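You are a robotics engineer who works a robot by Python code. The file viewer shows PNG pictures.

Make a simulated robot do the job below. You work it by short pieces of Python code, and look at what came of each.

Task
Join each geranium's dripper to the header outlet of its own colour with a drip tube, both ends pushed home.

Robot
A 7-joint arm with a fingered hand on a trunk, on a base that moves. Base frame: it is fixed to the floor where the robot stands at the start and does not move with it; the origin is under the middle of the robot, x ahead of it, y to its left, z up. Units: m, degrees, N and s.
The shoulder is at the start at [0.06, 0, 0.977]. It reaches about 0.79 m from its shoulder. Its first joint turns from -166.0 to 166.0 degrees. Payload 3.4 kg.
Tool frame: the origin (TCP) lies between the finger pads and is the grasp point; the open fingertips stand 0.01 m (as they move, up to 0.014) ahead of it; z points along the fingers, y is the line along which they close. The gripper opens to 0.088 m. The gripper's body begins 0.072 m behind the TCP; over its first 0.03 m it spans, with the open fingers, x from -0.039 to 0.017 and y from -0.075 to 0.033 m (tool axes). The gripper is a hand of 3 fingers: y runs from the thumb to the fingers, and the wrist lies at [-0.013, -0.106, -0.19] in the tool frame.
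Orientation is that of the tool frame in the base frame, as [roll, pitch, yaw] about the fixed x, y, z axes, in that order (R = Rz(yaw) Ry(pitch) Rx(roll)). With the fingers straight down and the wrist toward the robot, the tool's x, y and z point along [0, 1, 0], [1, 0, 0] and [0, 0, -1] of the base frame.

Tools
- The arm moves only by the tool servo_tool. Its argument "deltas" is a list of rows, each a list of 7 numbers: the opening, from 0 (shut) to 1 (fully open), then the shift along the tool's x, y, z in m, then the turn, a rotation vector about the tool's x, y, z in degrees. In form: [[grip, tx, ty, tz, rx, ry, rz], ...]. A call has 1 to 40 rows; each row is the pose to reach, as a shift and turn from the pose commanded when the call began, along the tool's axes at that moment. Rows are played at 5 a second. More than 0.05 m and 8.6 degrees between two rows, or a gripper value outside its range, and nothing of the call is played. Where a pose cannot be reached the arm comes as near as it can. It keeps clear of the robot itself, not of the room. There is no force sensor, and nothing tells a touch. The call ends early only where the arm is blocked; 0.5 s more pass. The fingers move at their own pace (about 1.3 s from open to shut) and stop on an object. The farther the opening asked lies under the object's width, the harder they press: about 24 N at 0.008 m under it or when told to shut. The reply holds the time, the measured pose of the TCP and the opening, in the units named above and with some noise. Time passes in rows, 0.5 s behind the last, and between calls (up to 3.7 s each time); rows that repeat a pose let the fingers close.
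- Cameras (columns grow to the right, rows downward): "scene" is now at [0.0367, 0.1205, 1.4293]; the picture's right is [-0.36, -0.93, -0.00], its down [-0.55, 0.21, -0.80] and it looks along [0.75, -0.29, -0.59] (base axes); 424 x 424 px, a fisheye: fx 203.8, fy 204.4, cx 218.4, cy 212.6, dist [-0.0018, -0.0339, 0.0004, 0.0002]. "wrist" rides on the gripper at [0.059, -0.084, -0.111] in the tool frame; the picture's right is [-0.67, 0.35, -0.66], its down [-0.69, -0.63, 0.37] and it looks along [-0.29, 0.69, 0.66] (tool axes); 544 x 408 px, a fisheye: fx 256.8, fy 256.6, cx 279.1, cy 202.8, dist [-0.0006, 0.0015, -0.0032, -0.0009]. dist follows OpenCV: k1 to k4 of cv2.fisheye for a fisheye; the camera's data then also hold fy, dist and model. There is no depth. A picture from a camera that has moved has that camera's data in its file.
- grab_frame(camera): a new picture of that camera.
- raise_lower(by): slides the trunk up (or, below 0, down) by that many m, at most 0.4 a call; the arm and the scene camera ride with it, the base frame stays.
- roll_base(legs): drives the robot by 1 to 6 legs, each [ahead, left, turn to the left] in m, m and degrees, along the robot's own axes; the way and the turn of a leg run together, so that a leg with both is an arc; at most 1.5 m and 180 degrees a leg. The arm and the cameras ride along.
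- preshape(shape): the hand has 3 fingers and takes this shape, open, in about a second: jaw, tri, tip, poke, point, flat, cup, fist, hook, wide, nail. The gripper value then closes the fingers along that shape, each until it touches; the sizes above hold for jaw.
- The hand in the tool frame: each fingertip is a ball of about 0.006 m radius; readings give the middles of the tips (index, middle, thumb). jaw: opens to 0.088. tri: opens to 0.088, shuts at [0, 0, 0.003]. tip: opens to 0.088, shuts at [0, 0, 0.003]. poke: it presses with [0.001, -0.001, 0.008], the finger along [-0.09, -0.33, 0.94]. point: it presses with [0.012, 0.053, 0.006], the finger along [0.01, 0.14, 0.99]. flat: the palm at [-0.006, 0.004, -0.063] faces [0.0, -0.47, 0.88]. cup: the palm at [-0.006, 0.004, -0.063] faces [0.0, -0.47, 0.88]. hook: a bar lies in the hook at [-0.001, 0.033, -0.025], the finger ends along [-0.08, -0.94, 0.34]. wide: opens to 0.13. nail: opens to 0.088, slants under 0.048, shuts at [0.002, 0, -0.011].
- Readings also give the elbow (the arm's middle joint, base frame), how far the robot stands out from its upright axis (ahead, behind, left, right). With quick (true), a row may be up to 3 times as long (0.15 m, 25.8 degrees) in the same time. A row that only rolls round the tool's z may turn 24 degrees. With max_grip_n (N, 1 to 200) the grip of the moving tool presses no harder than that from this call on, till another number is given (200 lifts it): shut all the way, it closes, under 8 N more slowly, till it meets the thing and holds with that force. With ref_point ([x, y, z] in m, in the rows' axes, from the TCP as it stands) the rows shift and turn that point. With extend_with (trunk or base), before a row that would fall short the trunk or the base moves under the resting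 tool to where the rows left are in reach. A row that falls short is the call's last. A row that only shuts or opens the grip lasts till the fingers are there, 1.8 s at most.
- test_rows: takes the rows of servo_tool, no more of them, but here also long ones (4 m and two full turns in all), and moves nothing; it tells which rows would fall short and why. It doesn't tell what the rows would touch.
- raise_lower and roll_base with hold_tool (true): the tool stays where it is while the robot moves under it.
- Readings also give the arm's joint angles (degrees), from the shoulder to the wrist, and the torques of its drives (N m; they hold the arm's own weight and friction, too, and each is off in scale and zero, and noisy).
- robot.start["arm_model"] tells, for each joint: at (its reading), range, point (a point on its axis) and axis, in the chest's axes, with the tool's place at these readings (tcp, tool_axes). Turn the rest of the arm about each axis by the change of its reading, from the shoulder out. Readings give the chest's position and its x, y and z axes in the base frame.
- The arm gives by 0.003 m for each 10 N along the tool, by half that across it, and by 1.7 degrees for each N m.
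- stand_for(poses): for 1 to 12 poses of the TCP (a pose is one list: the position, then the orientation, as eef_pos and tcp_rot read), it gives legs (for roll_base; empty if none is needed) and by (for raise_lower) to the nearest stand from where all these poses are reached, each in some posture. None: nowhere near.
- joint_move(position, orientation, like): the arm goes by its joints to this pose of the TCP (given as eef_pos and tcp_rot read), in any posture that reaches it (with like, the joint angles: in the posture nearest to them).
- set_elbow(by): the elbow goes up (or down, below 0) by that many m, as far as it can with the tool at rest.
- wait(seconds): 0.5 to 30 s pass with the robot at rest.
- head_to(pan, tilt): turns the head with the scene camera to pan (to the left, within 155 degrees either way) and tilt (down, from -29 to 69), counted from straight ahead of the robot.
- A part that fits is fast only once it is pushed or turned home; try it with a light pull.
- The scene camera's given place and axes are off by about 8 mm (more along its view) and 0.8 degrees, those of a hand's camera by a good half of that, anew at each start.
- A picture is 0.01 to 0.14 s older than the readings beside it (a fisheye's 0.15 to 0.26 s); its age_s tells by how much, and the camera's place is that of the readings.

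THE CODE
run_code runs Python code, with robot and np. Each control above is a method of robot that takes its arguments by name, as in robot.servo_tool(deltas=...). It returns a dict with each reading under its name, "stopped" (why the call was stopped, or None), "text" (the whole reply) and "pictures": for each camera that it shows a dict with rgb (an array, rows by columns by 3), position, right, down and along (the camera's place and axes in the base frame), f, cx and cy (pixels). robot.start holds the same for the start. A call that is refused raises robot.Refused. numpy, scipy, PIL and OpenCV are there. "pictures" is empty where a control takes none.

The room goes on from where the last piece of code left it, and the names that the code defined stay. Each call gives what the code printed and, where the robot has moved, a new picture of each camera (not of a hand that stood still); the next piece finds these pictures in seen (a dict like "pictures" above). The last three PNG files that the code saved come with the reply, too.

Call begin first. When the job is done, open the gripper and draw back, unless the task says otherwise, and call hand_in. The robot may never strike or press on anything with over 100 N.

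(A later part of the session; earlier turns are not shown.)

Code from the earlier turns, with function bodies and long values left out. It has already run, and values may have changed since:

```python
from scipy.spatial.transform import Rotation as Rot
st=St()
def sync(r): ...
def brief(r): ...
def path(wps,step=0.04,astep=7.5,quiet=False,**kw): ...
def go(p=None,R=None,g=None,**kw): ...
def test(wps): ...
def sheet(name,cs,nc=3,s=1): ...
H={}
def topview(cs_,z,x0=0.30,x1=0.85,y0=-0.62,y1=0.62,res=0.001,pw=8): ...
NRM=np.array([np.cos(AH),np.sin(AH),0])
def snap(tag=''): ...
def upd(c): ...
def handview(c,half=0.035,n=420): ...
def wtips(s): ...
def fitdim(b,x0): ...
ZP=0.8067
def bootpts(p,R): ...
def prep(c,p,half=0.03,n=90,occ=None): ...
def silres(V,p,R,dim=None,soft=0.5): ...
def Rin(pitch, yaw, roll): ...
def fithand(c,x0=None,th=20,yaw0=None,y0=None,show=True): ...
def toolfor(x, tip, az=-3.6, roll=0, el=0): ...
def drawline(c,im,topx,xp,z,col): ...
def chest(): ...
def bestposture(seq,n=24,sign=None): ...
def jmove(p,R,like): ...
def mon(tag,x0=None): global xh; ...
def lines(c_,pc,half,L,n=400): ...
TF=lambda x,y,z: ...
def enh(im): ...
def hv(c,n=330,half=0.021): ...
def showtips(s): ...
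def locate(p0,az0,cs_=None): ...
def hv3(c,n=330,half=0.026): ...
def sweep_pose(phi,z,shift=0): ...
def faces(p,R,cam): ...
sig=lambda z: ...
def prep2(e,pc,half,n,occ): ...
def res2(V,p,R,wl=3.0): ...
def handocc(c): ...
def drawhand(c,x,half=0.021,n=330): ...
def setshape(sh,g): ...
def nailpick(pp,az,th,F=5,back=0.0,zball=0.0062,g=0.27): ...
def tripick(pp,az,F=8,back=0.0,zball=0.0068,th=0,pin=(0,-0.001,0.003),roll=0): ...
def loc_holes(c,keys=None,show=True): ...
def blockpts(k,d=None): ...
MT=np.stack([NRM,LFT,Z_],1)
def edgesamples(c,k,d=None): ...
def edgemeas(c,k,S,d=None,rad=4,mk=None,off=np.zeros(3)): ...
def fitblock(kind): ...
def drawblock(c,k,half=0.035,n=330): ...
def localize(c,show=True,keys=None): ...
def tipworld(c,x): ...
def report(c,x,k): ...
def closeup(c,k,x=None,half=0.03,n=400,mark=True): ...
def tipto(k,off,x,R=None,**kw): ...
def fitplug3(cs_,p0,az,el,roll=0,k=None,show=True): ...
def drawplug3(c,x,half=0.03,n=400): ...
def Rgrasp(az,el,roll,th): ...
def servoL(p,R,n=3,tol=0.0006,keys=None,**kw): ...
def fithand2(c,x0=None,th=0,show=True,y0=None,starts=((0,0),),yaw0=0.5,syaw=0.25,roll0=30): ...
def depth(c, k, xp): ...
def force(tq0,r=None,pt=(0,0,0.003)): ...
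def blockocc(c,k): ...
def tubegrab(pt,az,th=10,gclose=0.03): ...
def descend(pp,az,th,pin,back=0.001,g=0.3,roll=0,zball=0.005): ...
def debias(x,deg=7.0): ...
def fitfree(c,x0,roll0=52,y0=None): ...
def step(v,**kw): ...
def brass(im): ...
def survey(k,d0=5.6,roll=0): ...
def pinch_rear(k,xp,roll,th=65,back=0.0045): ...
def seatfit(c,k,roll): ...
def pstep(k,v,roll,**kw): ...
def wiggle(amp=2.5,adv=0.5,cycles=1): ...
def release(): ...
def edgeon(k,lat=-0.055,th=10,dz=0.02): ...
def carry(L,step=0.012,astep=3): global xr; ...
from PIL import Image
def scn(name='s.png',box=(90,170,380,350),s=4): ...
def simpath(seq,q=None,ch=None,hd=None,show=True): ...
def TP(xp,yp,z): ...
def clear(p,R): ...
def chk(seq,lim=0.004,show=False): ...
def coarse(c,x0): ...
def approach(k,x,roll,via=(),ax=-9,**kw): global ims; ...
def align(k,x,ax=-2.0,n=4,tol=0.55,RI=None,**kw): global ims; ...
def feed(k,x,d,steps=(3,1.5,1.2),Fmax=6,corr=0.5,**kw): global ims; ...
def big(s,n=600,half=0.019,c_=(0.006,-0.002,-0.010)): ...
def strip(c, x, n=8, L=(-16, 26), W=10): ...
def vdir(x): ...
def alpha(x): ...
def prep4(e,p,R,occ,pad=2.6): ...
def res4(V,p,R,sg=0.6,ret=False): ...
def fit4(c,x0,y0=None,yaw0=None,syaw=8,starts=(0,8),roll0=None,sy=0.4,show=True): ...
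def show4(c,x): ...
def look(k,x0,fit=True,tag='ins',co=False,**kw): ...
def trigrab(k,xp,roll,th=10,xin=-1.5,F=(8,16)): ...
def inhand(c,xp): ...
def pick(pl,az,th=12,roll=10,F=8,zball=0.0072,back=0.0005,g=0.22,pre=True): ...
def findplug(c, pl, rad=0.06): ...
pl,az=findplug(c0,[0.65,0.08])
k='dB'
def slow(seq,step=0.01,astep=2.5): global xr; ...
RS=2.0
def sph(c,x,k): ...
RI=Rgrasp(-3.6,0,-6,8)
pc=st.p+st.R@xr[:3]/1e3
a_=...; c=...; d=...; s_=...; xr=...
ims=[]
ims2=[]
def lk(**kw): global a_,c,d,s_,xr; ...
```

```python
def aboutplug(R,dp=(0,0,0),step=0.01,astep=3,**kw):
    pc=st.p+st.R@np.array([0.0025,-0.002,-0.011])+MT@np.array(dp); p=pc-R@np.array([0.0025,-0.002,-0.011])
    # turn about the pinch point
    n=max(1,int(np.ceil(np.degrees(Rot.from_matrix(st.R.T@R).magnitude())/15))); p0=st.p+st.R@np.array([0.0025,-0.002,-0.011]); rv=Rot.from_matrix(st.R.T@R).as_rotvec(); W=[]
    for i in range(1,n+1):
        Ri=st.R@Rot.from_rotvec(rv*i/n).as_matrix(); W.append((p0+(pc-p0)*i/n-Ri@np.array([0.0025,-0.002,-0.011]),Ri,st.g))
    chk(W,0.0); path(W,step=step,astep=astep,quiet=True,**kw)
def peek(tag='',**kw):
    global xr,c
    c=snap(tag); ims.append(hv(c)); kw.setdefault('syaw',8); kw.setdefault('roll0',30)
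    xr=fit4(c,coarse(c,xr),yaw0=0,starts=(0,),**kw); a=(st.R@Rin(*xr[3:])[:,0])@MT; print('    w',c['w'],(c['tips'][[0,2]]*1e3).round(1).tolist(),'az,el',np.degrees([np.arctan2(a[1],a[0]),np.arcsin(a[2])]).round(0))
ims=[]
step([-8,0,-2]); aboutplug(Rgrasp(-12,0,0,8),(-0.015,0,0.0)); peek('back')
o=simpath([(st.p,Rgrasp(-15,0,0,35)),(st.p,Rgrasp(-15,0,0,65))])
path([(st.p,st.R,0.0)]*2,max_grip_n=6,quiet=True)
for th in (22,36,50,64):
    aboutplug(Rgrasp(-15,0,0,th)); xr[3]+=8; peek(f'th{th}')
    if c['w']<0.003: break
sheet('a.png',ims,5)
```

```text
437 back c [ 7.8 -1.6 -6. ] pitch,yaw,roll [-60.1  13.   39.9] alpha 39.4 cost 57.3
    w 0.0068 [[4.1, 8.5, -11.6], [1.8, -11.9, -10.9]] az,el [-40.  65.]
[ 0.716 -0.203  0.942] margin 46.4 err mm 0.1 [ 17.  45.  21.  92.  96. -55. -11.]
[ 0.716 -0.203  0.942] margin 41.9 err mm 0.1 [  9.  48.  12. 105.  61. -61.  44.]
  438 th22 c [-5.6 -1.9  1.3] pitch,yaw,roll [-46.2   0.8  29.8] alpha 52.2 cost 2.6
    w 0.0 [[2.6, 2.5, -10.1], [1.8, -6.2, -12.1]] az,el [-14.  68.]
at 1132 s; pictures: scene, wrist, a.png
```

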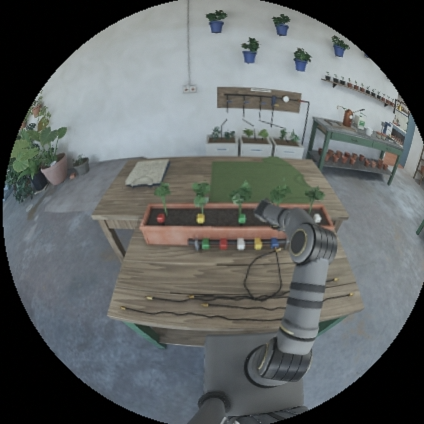

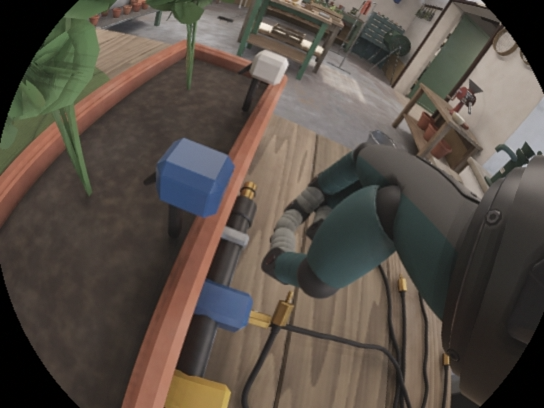

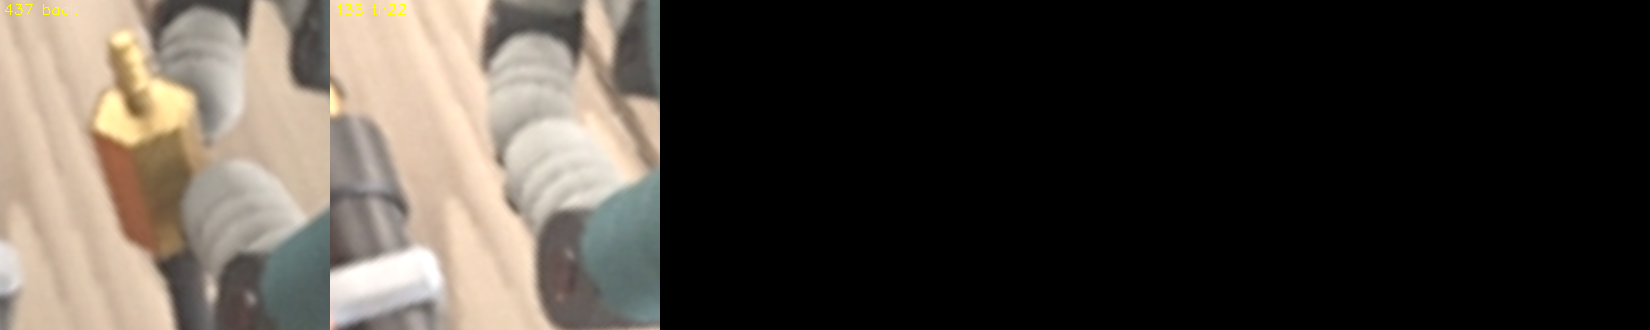

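```python
go(g=0.25,max_grip_n=200,quiet=True)
def overview(ys,xp=0.50,z=1.0,az=-3.6,th=25,box=(0.33,0.78,-0.6,0.6),res=0.0008,name='a.png'):
    cs_=[]
    for y in ys:
        seq=[(TP(xp,y,z),Rgrasp(az,0,10,th))]; chk(seq); go(*seq[0],quiet=True); cs_.append(snap('ov'))
    Image.fromarray(topview(cs_,ZP-0.003,*box,res)).save(name); return cs_
go(TP(0.62,-0.16,0.99),quiet=True)
cs_=overview([-0.25,-0.10],xp=0.42,z=0.95,th=10,box=(0.33,0.78,-0.5,0.2),res=0.0006); sc=scn()
```

```text
!! STOP t: 1137.2
eef_pos: [0.4069, -0.2515, 0.9527]
tcp_rot: [-169.9, -10.0, -5.1]
width: 0.0227
shape: nail
fingertips: [[0.0018, 0.0163, -0.011], [-0.0082, -0.0027, -0.0402], [0.0017, -0.0166, -0.0126]]
joint angles: [50.8, -4.9, 16.8, 146.8, 132.4, -22.1, -77.2]
joint torques: [0.16, -3.58, -0.27, -3.8, -0.17, 0.14, 0.03]
elbow: [0.1959, -0.045, 1.378]
out of reach, approached as far as the arm can: row 1 (row 1: joint 4 at its end (1 is at the shoulder); short by 0.013 m and 0.0 degrees)
joints allow a turn about the tool's z of: [260.0, 0.0]
trunk travel left (down, up): [-0.588, 0.002]
robot x,
t 1137.2 pos [ 0.4069 -0.2515  0.9527] rpy [-169.9, -10.0, -5.1] w 0.0227 err mm [  -6.  -125.3    2.7] deg [-0.1 -0.1  0.2] q [50.8, -4.9, 16.8, 146.8, 132.4, -22.1, -77.2] stop None
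Traceback (most recent call last):
  File "code144", line 8, in <module>
    cs_=overview([-0.25,-0.10],xp=0.42,z=0.95,th=10,box=(0.33,0.78,-0.5,0.2),res=0.0006); sc=scn()
  File "code144", line 5, in overview
    seq=[(TP(xp,y,z),Rgrasp(az,0,10,th))]; chk(seq); go(*seq[0],quiet=True); cs_.append(snap('ov'))
                                                     ~~^^^^^^^^^^^^^^^^^^^^
  File "code4", line 47, in go
    return path([(st.p if p is None else p, st.R if R is None else R, st.g if g is None else g)],**kw)
  File "code4", line 43, in path
    print('!! STOP',r['text'][:600]); brief(r); sync(r); raise RuntimeError('stopped')
                                                         ^^^^^^^^^^^^^^^^^^^^^^^^^^^^^
RuntimeError: stopped
at 1137 s; pictures: scene, wrist
```

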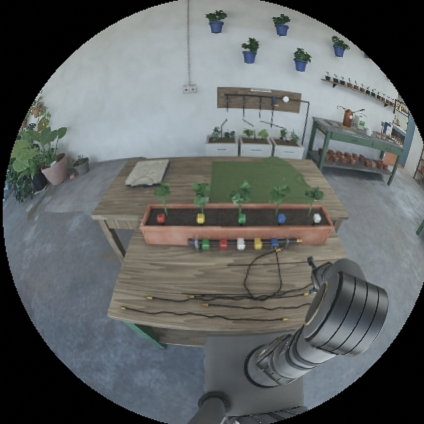

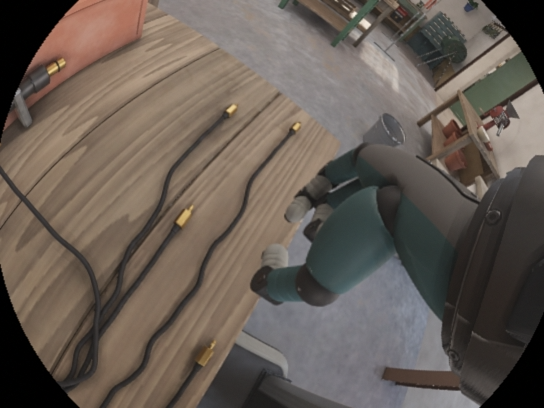

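```python
c1=snap('ov')
go(TP(0.50,-0.16,0.93),Rgrasp(-3.6,0,10,8),quiet=True); c2=snap('ov')
go(TP(0.50,-0.06,0.92),Rgrasp(-3.6,0,10,8),quiet=True); c3=snap('ov')
Image.fromarray(topview([c1,c2,c3],ZP-0.003,0.33,0.78,-0.5,0.2,0.0006)).save('a.png'); sc=scn()
```

```text
at 1141 s; pictures: scene, wrist, a.png, s.png
```

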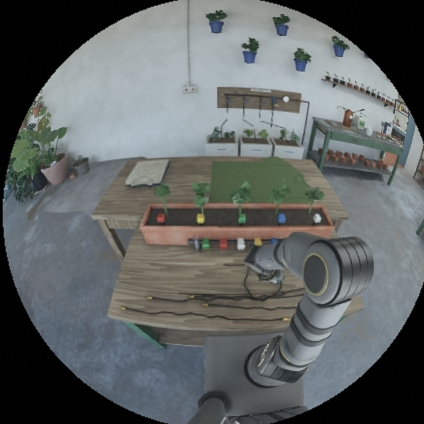

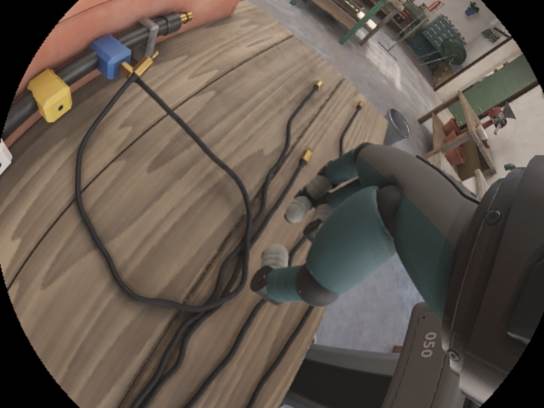

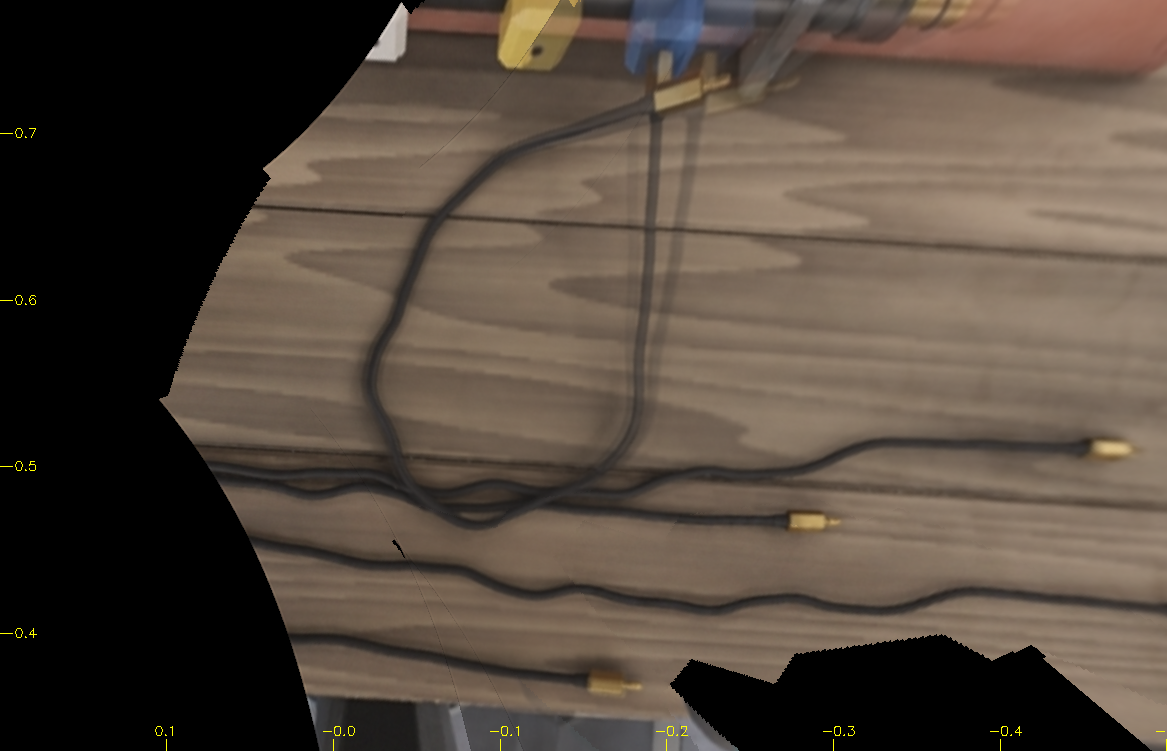

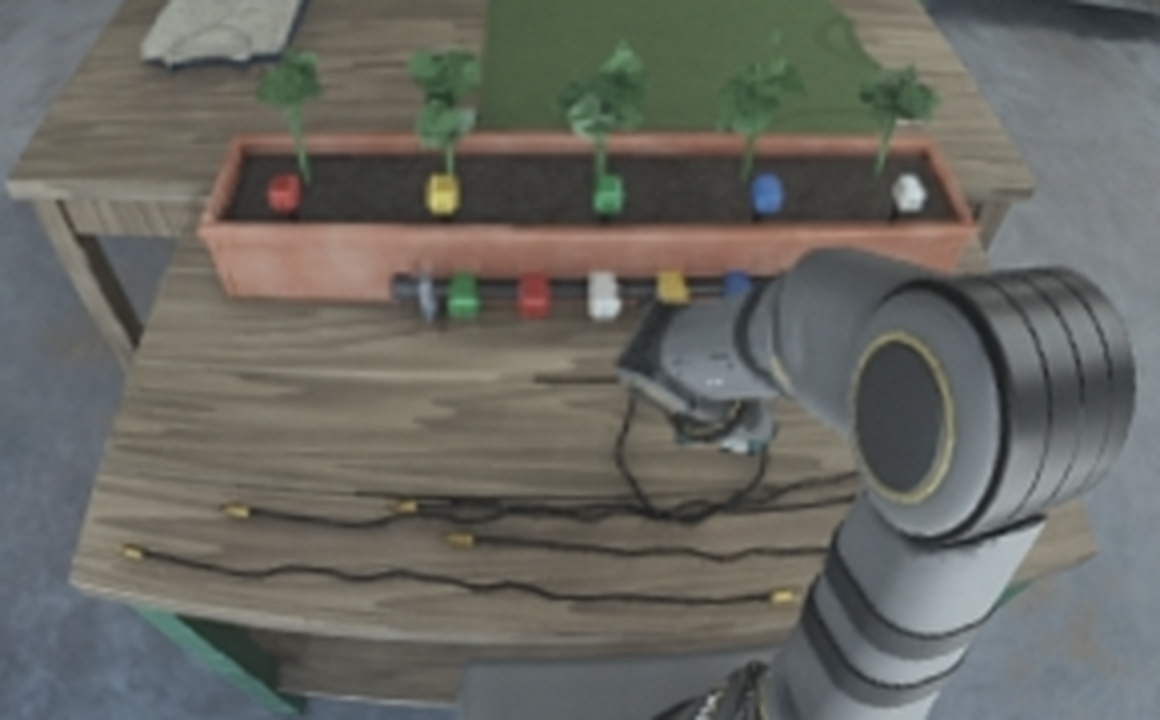

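```python
def drag(pt,az,to,lift=0.004):
    p_=np.r_[pt[:2],0.85]; chk([(p_,Rgrasp(az,0,0,10))]); go(p_,Rgrasp(az,0,0,10),0.22,quiet=True)
    b=tubegrab(pt,az)
    for q in to:
        go([q[0],q[1],0.802+(q[3] if len(q)>3 else lift)],Rgrasp(q[2],0,0,10),step=0.008,astep=3,quiet=True)
    s=snap('drag'); showtips(s)
    go([st.p[0],st.p[1],0.800],quiet=True); go(g=0.25,max_grip_n=200,quiet=True); go(st.p+[0,0,0.04],quiet=True); return b,s
b,s=drag([0.622,-0.048],-22,[(0.58,-0.02,-5,0.012),(0.535,0.0,15,0.012)])
go(TP(0.55,-0.03,0.90),Rgrasp(-3.6,0,10,8),quiet=True); c3=snap('ov')
Image.fromarray(topview([c3],ZP-0.003,0.38,0.78,-0.35,0.15,0.0006)).save('a.png'); sc=scn()
pl,az=findplug(c3,[0.66,-0.06],0.08)
```

```text
servo err [-1.5 -1.  -0.1] [-0.08  0.26 -0.43] read [-0.5  0.4  1.6]
  servo err [-0.9  0.1  0.4] [ 0.18 -0.12 -0.07] read [-0.1  3.   0.9]
down w 0.0198 tool [[2.0, 15.9, -10.1], [-8.2, -2.7, -40.2], [2.5, -16.4, -10.8]] wz [6.1, 34.0, 7.0]
   lag [ 0.8 -1.   1.3] F [-0.2  0.3 -2. ]
grip w 0.0014 tool [[3.5, 5.2, -9.8], [-8.0, -3.1, -43.2], [2.7, -9.8, -11.6]] wz [6.3, 37.2, 8.0]
lift w 0.0003 tool [[3.5, 5.2, -9.8], [-8.5, -2.8, -46.1], [2.7, -9.8, -11.6]] wz [12.7, 46.4, 14.4]
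drag w 0.0002 tool [[3.5, 5.2, -9.8], [-8.5, -2.8, -46.1], [2.7, -9.8, -11.6]] wz [22.1, 55.8, 23.7]
[([0.684, -0.078], -50, 521), ([0.736, -0.124], 89, 646)]
at 1159 s; pictures: scene, wrist, a.png, s.png
```

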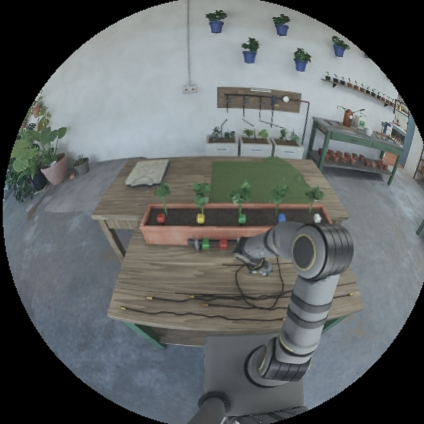

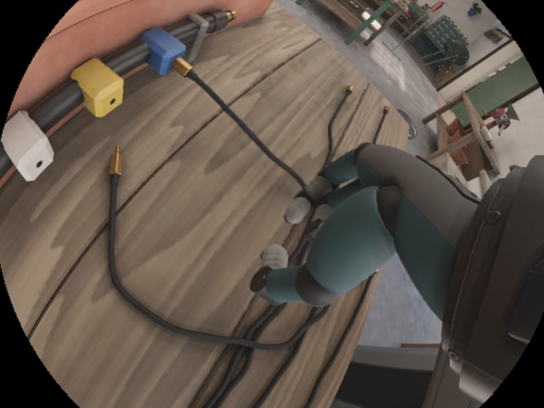

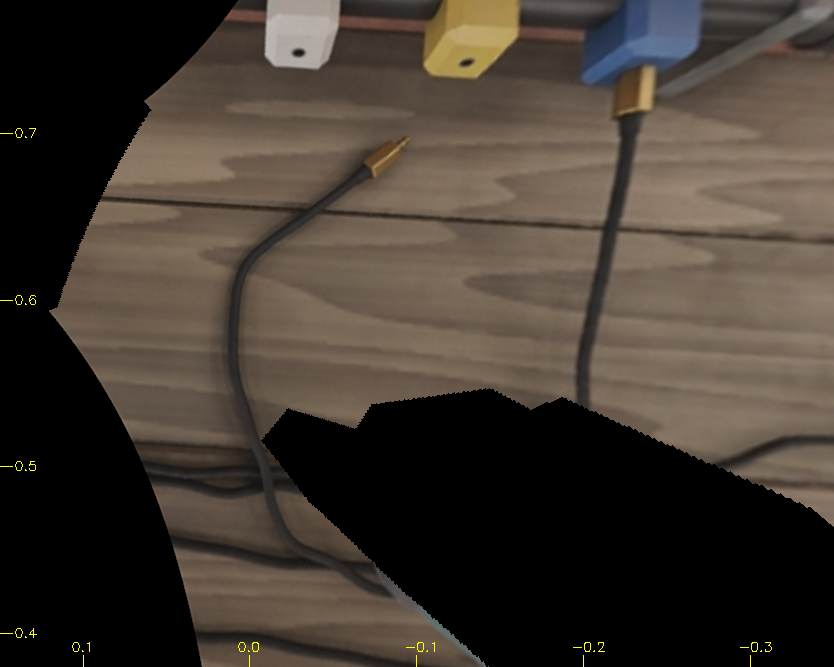

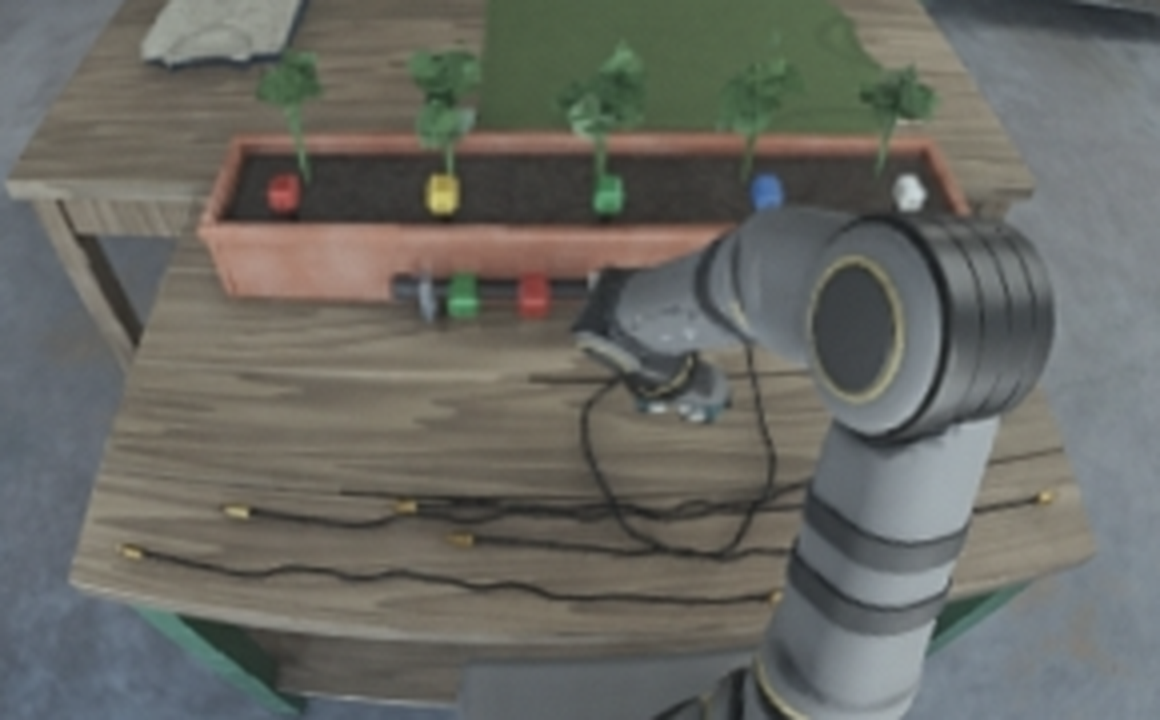

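```python
go(TP(0.49,-0.20,0.92),Rgrasp(-3.6,0,10,8),quiet=True); c2=snap('ov')
go(TP(0.47,-0.17,0.92),Rgrasp(40,0,10,8),quiet=True); c1=snap('ov')
Image.fromarray(topview([c1,c2,c3],ZP-0.003,0.35,0.75,-0.45,0.1,0.0005)).save('a.png')
```

```text
at 1164 s; pictures: scene, wrist, a.png
```

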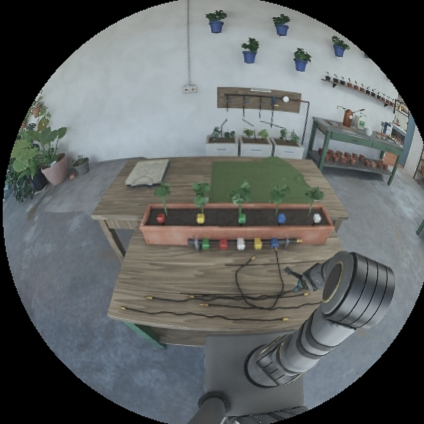

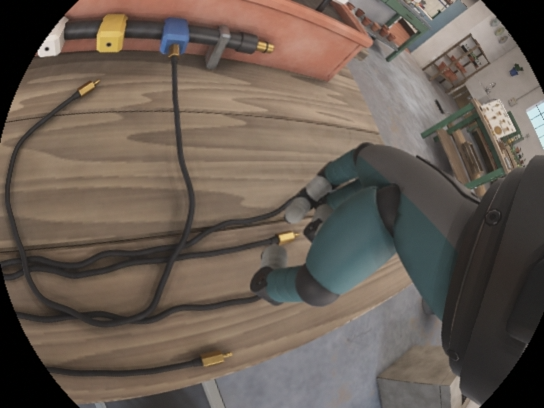

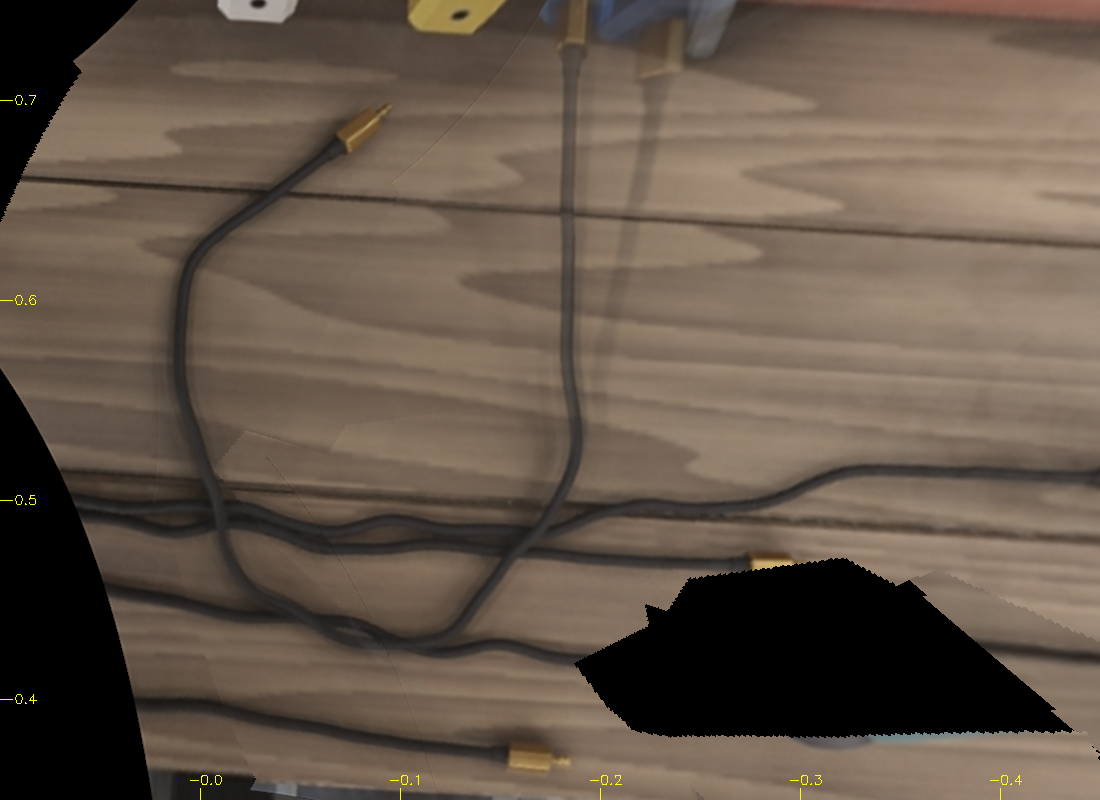

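```python
o=simpath([([0.453,-0.142,0.85],Rgrasp(-33,0,0,10)),([0.453,-0.142,0.80],Rgrasp(-33,0,0,10)),([0.49,-0.32,0.83],Rgrasp(15,0,0,10))])
b,s=drag([0.454,-0.141],-33,[(0.456,-0.16,-28,0.02),(0.465,-0.24,-5,0.025),(0.495,-0.315,15,0.02)])
go(TP(0.48,-0.17,0.92),Rgrasp(40,0,10,8),quiet=True); c1=snap('ov')
go(TP(0.50,-0.03,0.92),Rgrasp(0,0,10,8),quiet=True); c2=snap('ov')
Image.fromarray(topview([c1,c2],ZP-0.003,0.35,0.75,-0.45,0.1,0.0005)).save('a.png'); sheet('b.png',[hv(b),hv(s)],2)
```

```text
[ 0.453 -0.142  0.85 ] margin 0.0 err mm 13.7 [ 18.  34.  24. 131. 117. -57.   2.]
[ 0.453 -0.142  0.8  ] margin 17.4 err mm 0.0 [ 15.  45.  19. 127. 110. -54.   9.]
[ 0.49 -0.32  0.83] margin 14.3 err mm 0.1 [ 37.  37.   2. 127.  38. -24.  -1.]
  servo err [1.5 3.3 0.4] [ 0.3   0.18 -0.39] read [ 1.2  3.7 -0.7]
  servo err [-1.5  0.3 -2.4] [-0.26  0.06 -0.01] read [-1.2  0.6 -1.2]
down w 0.0195 tool [[2.0, 16.0, -10.0], [-7.1, -3.1, -40.1], [2.2, -16.7, -12.2]] wz [5.3, 33.4, 7.6]
   lag [ 1.2 -0.9  0.6] F [-0.   0.2  0.8]
grip w 0.0011 tool [[4.0, 5.2, -10.0], [-6.5, -2.4, -45.7], [1.8, -9.7, -11.3]] wz [5.8, 39.2, 6.8]
lift w 0.0011 tool [[3.0, 5.0, -9.9], [-6.9, -3.3, -44.9], [1.8, -9.7, -11.3]] wz [14.9, 47.7, 16.1]
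drag w 0.001 tool [[3.1, 5.2, -9.7], [-6.9, -3.3, -44.9], [1.9, -10.6, -10.7]] wz [29.8, 62.8, 30.6]
at 1190 s; pictures: scene, wrist, a.png, b.png
```

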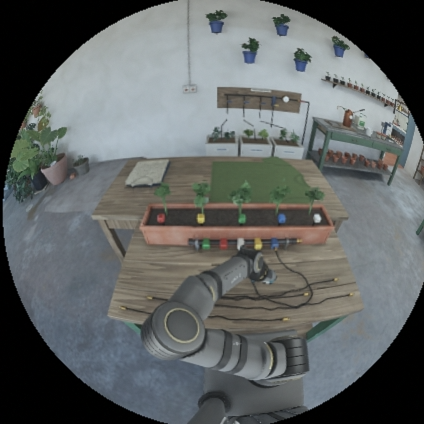

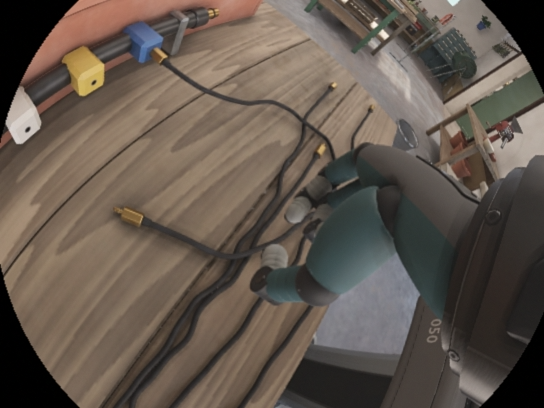

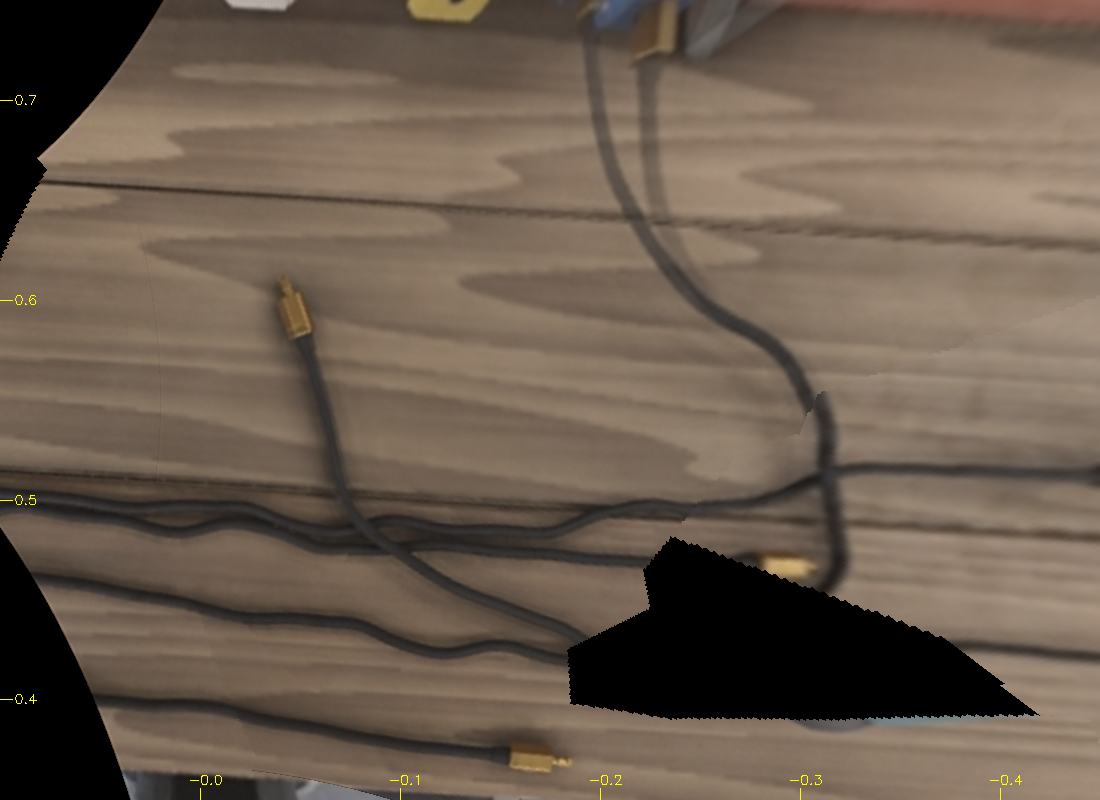

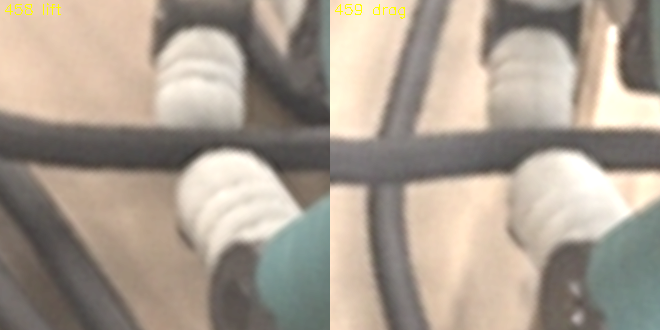

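```python
brief(st.last); print(st.last['elbow'],st.last['chest position'])
pl,az=findplug(c2,[0.59,-0.047])
xe=np.array([2.2,-1.8,-10.2,3,0,35]); p,R=toolfor(xe,H['dB']+0.005*NRM,roll=10)
seq=[(pl,Rgrasp(az,0,10,12)),(TP(0.65,-0.07,0.88),Rgrasp(10,0,10,12)),(p,R)]
o=simpath(seq); r=test(seq)
```

```text
t 1189.8 pos [ 0.4977 -0.0646  0.9199] rpy [-170.0, -7.4, -1.6] w 0.0223 err mm [ 0.6 -3.3 -0.1] deg [-0.1  0.5 -0.2] q [-88.1, 57.3, -83.0, 135.4, 46.9, 41.6, 64.4] stop None
[0.2348, 0.1773, 1.2541] [0.1209, -0.0361, 1.1154]
[([0.592, -0.048], 19, 545)]
[ 0.592 -0.048  0.807] margin 14.5 err mm 0.0 [-57.  60. -49. 117.  62.  14.  41.]
[ 0.644 -0.111  0.88 ] margin 32.5 err mm 0.0 [-53.  63. -65. 106.  54.  33.  50.]
[ 0.737 -0.205  0.96 ] margin 42.4 err mm 0.1 [-19.  76. -72.  49.  44.  73.  69.]
every row is in reach
fingertips at the last pose, as now bent (base frame): [[0.738, -0.226, 0.964], [0.728, -0.211, 0.996], [0.74, -0.192, 0.972]]
at 1190 s; pictures: scene, wrist
```

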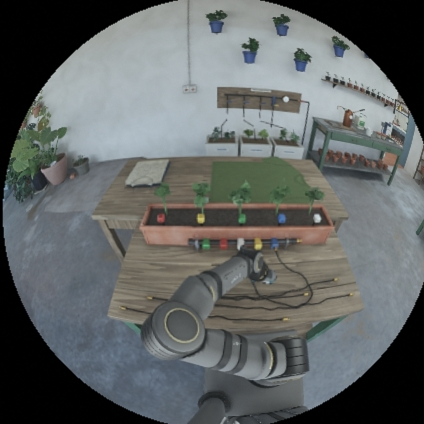

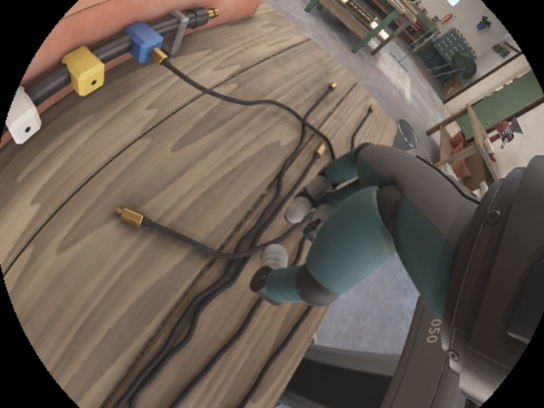

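```python
go(TP(0.56,-0.03,0.90),Rgrasp(10,0,10,12),quiet=True)
r=robot.set_elbow(by=0.12); sync(r); brief(r); print(r['elbow'])
o=simpath(seq)
```

```text
t 1193.0 pos [ 0.5591 -0.0679  0.8998] rpy [-169.7, -11.5, 7.9] w 0.0223 err mm [0. 0. 0.] deg [0. 0. 0.] q [-24.2, 22.1, -15.9, 127.3, -48.2, 28.1, 134.4] stop None
[0.3038, -0.0019, 1.3463]
[ 0.592 -0.048  0.807] margin 22.1 err mm 0.0 [-31.  45. -21. 117. -60.  13. 148.]
[ 0.644 -0.111  0.88 ] margin 32.5 err mm 0.0 [ -8.  37.  -7. 106. -46.  30. 123.]
[ 0.737 -0.205  0.96 ] margin 45.5 err mm 0.0 [  7.  58.   1.  50. -30.  69.  95.]
at 1193 s; pictures: scene, wrist
```

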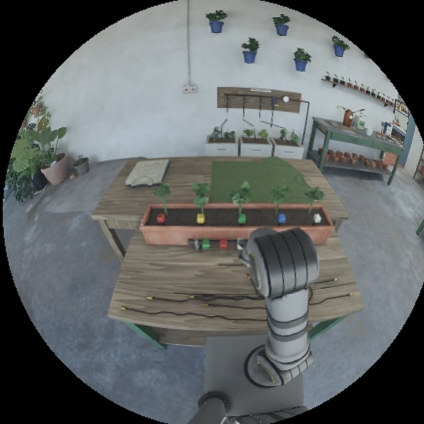

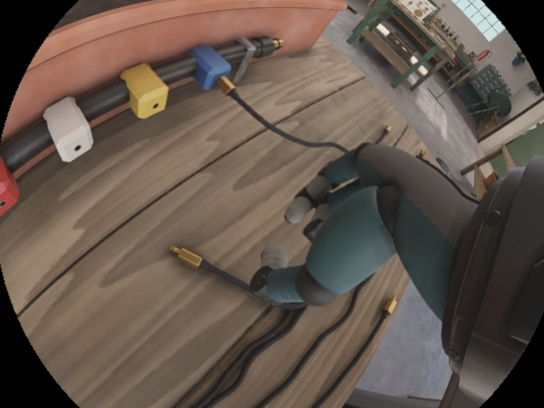

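```python
xr,azp=pick(pl,az,th=12,back=-0.0003)
ims=[]; k='dB'; st.yaw0=0; st.tq0=None
ok=slow([(TP(0.635,-0.02,0.86),Rgrasp(16,0,10,12)),(TP(0.665,-0.06,0.90),Rgrasp(10,0,10,10)),(TP(0.695,-0.11,0.935),Rgrasp(3,0,10,8)),(TP(0.72,-0.155,0.955),Rgrasp(-3.6,0,10,6))])
sheet('b.png',ims,5); sc=scn()
```

```text
plug [590.8 -47.3 806.7  19.4]
  servo err [-1.1  1.1 -0.4] [0.1  0.08 0.14] read [-1.3 -0.3 -0.1]
  servo err [-0.4 -1.4 -0.4] [0.05 0.07 0.19] read [-1.  -0.5  0.3]
down w 0.0195 tool [[2.5, 16.4, -10.4], [-7.3, -3.4, -39.1], [1.9, -16.0, -10.9]] wz [5.0, 33.9, 10.8]
   lag [0.2 0.9 1.5] F [-0.2 -0.1 -3.9]
grip w 0.0075 tool [[3.4, 8.0, -10.8], [-6.6, -1.1, -50.0], [2.2, -11.8, -12.0]] wz [6.9, 44.1, 11.2]
lift w 0.0075 tool [[3.4, 8.0, -10.8], [-6.6, -1.1, -50.0], [2.2, -11.8, -12.0]] wz [10.7, 47.9, 15.0]
lift w 0.0075 tool [[3.4, 8.0, -10.8], [-6.6, -1.1, -50.0], [2.2, -11.8, -12.0]] wz [30.7, 67.9, 35.0]
  469 lift c [  2.4  -1.8 -10.6] pitch,yaw,roll [13.1  1.5 29.5] alpha 11.4 cost 89.5
  470 carry c [  2.5  -2.5 -10.7] pitch,yaw,roll [ 5.2 -0.3 36.1] alpha 18.6 cost 84.5
    w 0.0072 az,el [19.  7.]
  471 carry c [  2.7  -1.7 -10.3] pitch,yaw,roll [-8.5  3.6 31.9] alpha 25.9 cost 60.9
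    w 0.0076 az,el [ 7. 18.]
  472 carry c [  2.8  -1.8 -10.6] pitch,yaw,roll [-8.9  5.8 33.1] alpha 24.5 cost 43.3
    w 0.0077 az,el [-2. 15.]
  473 carry c [ 2.8 -1.8 -9.4] pitch,yaw,roll [-13.3   7.4  32.1] alpha 26.3 cost 51.0
    w 0.0074 az,el [-11.  17.]
at 1217 s; pictures: scene, wrist, a.png, b.png, s.png
```

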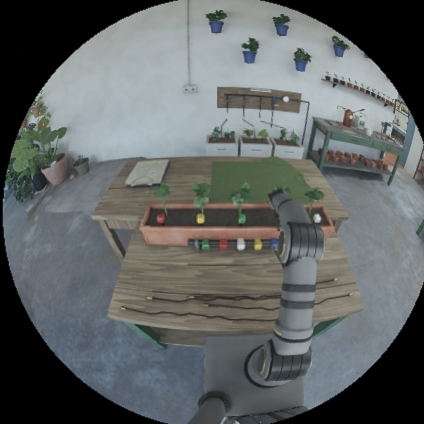

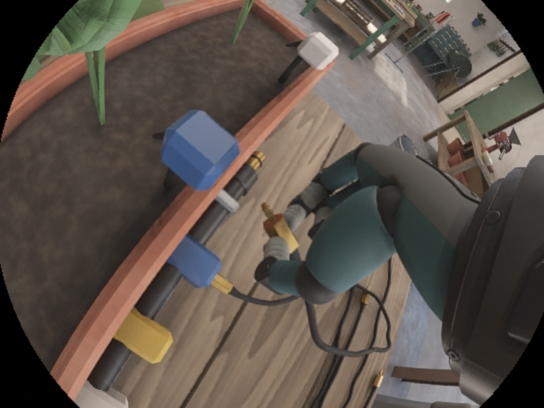

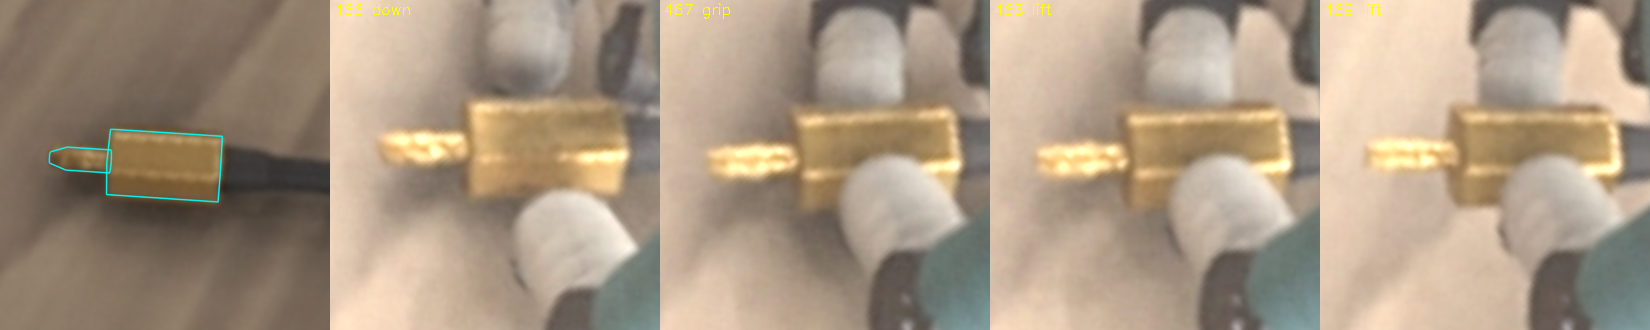

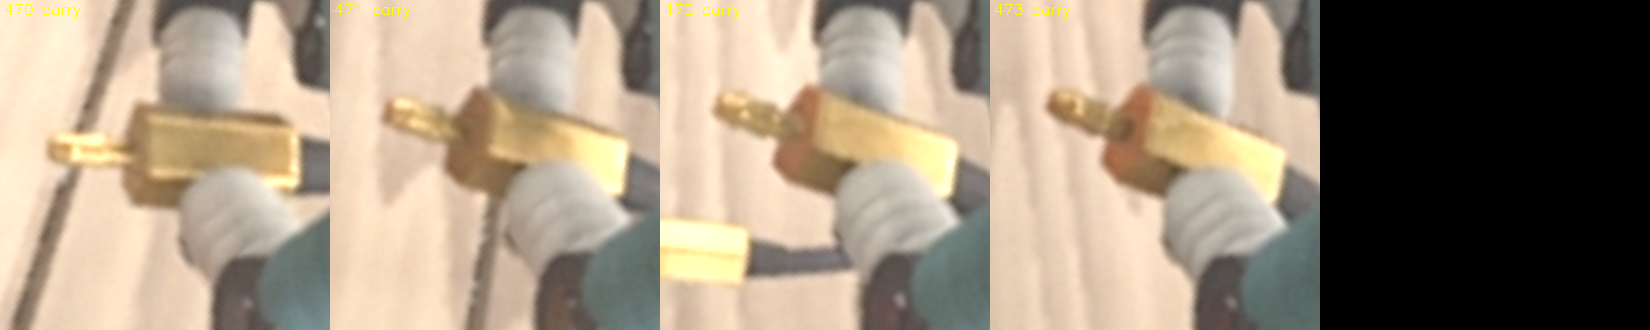

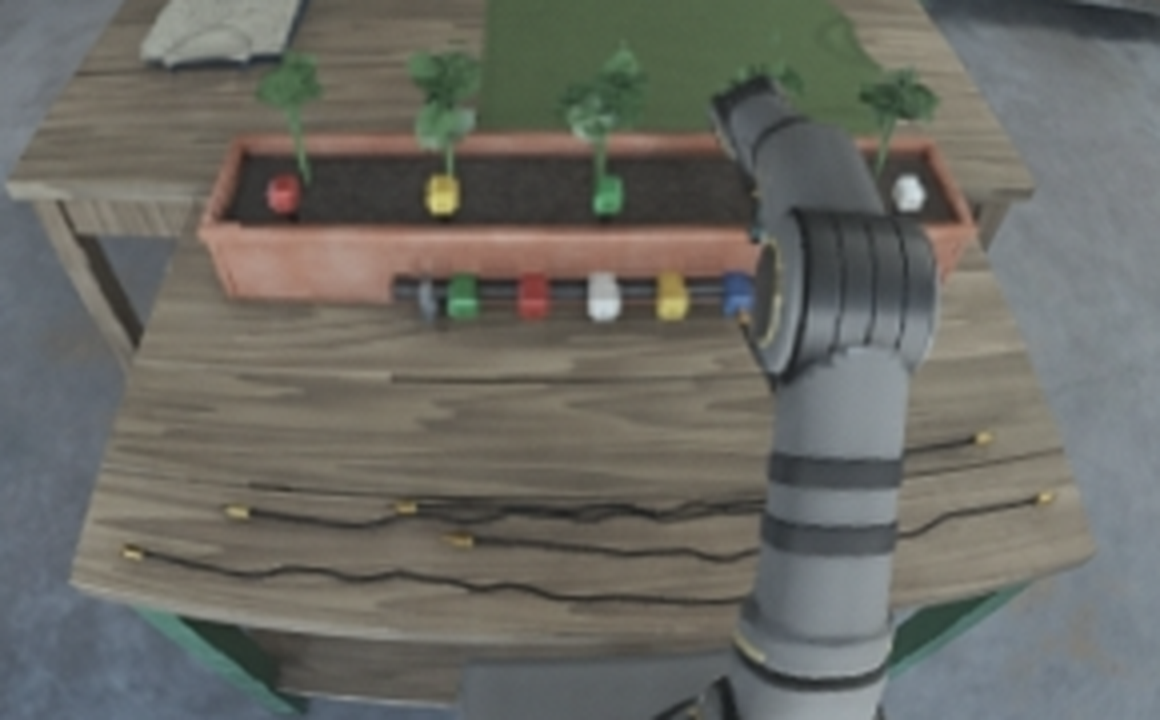

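```python
def aim(k,RI=None,tol=0.55,ax=-4.2):
    global ims,ims2
    RI=st.R if RI is None else RI
    if RI is not st.R: aboutplug(RI,step=0.006,astep=1.5)
    st.tq0=st.last['joint torques']; lk(co=True,roll0=33)
    if s_[0]<-13: step(np.array([-10,0,0])-s_); lk(co=True,roll0=33)
    step(np.array([ax,0,-0.2])-s_); lk(roll0=33)
    for i in range(4):
        e_=s_-[ax,0,-0.2]
        if max(abs(e_[1]),abs(e_[2]))<tol: return True
        step(-e_*np.where(np.abs(e_)>1.5,0.85,0.65)); lk(roll0=33)
    return max(abs(s_[1]),abs(s_[2]+0.2))<0.8
def seat():
    st.tq0=st.last['joint torques']
    step([-2.0-s_[0],-0.4*s_[1],-0.4*(s_[2]+0.2)]); lk(roll0=33); a0=a_.copy()
    step([min(-0.2-s_[0],2.2),-0.4*np.clip(s_[1],-1,1),-0.4*np.clip(s_[2]+0.2,-1,1)]); lk(roll0=33)
    return s_[0]>-0.9
def level(n=6,da=7):
    for i in range(n):
        L=0.019e3+max(0,xr[0]-2.3); tr=a_[1:].copy(); m=np.linalg.norm(tr)
        if m<np.sin(np.radians(3.5)): return True
        m2=max(m-np.sin(np.radians(da))*a_[0],0); a2=np.r_[np.sqrt(1-m2**2),tr*m2/m]
        v=L*(a_-a2); v[0]+=np.clip((2.2-c['F'][0])*0.4,-0.5,0.8); step(v); lk(roll0=33)
        if s_[0]<-1.6 or np.hypot(s_[1],s_[2])>3: print('unhooked?'); return False
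    return True
ims=[];ims2=[]
ok=aim(k,Rgrasp(1,0,5,5)) and seat(); print(ok)
sheet('a.png',ims,4); sheet('b.png',ims2[-2:],2)
```

```text
474 ins c [ 2.8 -1.9 -9.9] pitch,yaw,roll [-16.9   2.9  33.1] alpha 32.0 cost 52.2
 tip-hole (ax,left,up) [-27.1   2.4   1.1] plug az,el [-0.8 21.5]
   w 0.0071 tips [[3.1, 8.2, -10.4], [1.7, -12.8, -10.5]] F [ 0.4 -0.3 -0.6]
   sphere [-29.    2.5   0.3]
  475 ins c [ 2.8 -1.9 -9.7] pitch,yaw,roll [-17.4   3.   33.6] alpha 32.3 cost 52.3
 tip-hole (ax,left,up) [-8.3 -0.6  0.2] plug az,el [-1. 22.]
   w 0.007 tips [[3.1, 8.2, -10.4], [1.7, -12.8, -10.5]] F [ 0.2 -0.   0.7]
   sphere [-10.1  -0.6  -0.5]
  476 ins c [ 2.8 -1.4 -9.3] pitch,yaw,roll [-17.5   4.6  33.8] alpha 31.0 cost 48.2
 tip-hole (ax,left,up) [-1.9 -0.9 -0.3] plug az,el [-2.7 21.8]
   w 0.0071 tips [[3.1, 8.2, -10.4], [2.6, -11.6, -11.0]] F [0.1 0.1 0.8]
   sphere [-3.8 -0.8 -1. ]
  477 ins c [ 3.  -1.4 -9.5] pitch,yaw,roll [-17.2   5.8  34.2] alpha 29.8 cost 51.2
 tip-hole (ax,left,up) [-1.5 -0.9  0.5] plug az,el [-3.9 21.3]
   w 0.0072 tips [[3.1, 8.2, -10.4], [2.6, -11.6, -11.0]] F [ 0.3 -0.1  0.7]
   sphere [-3.3 -0.8 -0.2]
  478 ins c [ 3.  -1.4 -9.7] pitch,yaw,roll [-17.    5.2  33.9] alpha 30.2 cost 56.5
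 tip-hole (ax,left,up) [-3.1  0.1  0.5] plug az,el [-3.3 21.3]
   w 0.0072 tips [[3.1, 8.2, -10.4], [2.6, -11.6, -11.0]] F [ 0.2 -0.1  0.6]
   sphere [-4.9  0.2 -0.2]
  479 ins c [ 2.9 -1.4 -9.6] pitch,yaw,roll [-17.3   5.2  34.3] alpha 30.4 cost 51.3
 tip-hole (ax,left,up) [ 0.1 -0.   0.9] plug az,el [-3.4 21.6]
   w 0.0072 tips [[3.1, 8.2, -10.4], [2.6, -11.6, -11.0]] F [-0.1  0.1  0.3]
   sphere [-1.8  0.1  0.2]
  480 ins c [ 2.7 -1.6 -9.6] pitch,yaw,roll [-12.8   7.8  33.7] alpha 25.7 cost 39.7
 tip-hole (ax,left,up) [ 1.3 -0.6 -0.9] plug az,el [-5.4 16.7]
   w 0.0071 tips [[3.1, 8.2, -10.4], [2.6, -11.6, -11.0]] F [0.8 0.2 0.7]
   sphere [-0.7 -0.4 -1.5]
True
at 1227 s; pictures: scene, wrist, a.png, b.png
```

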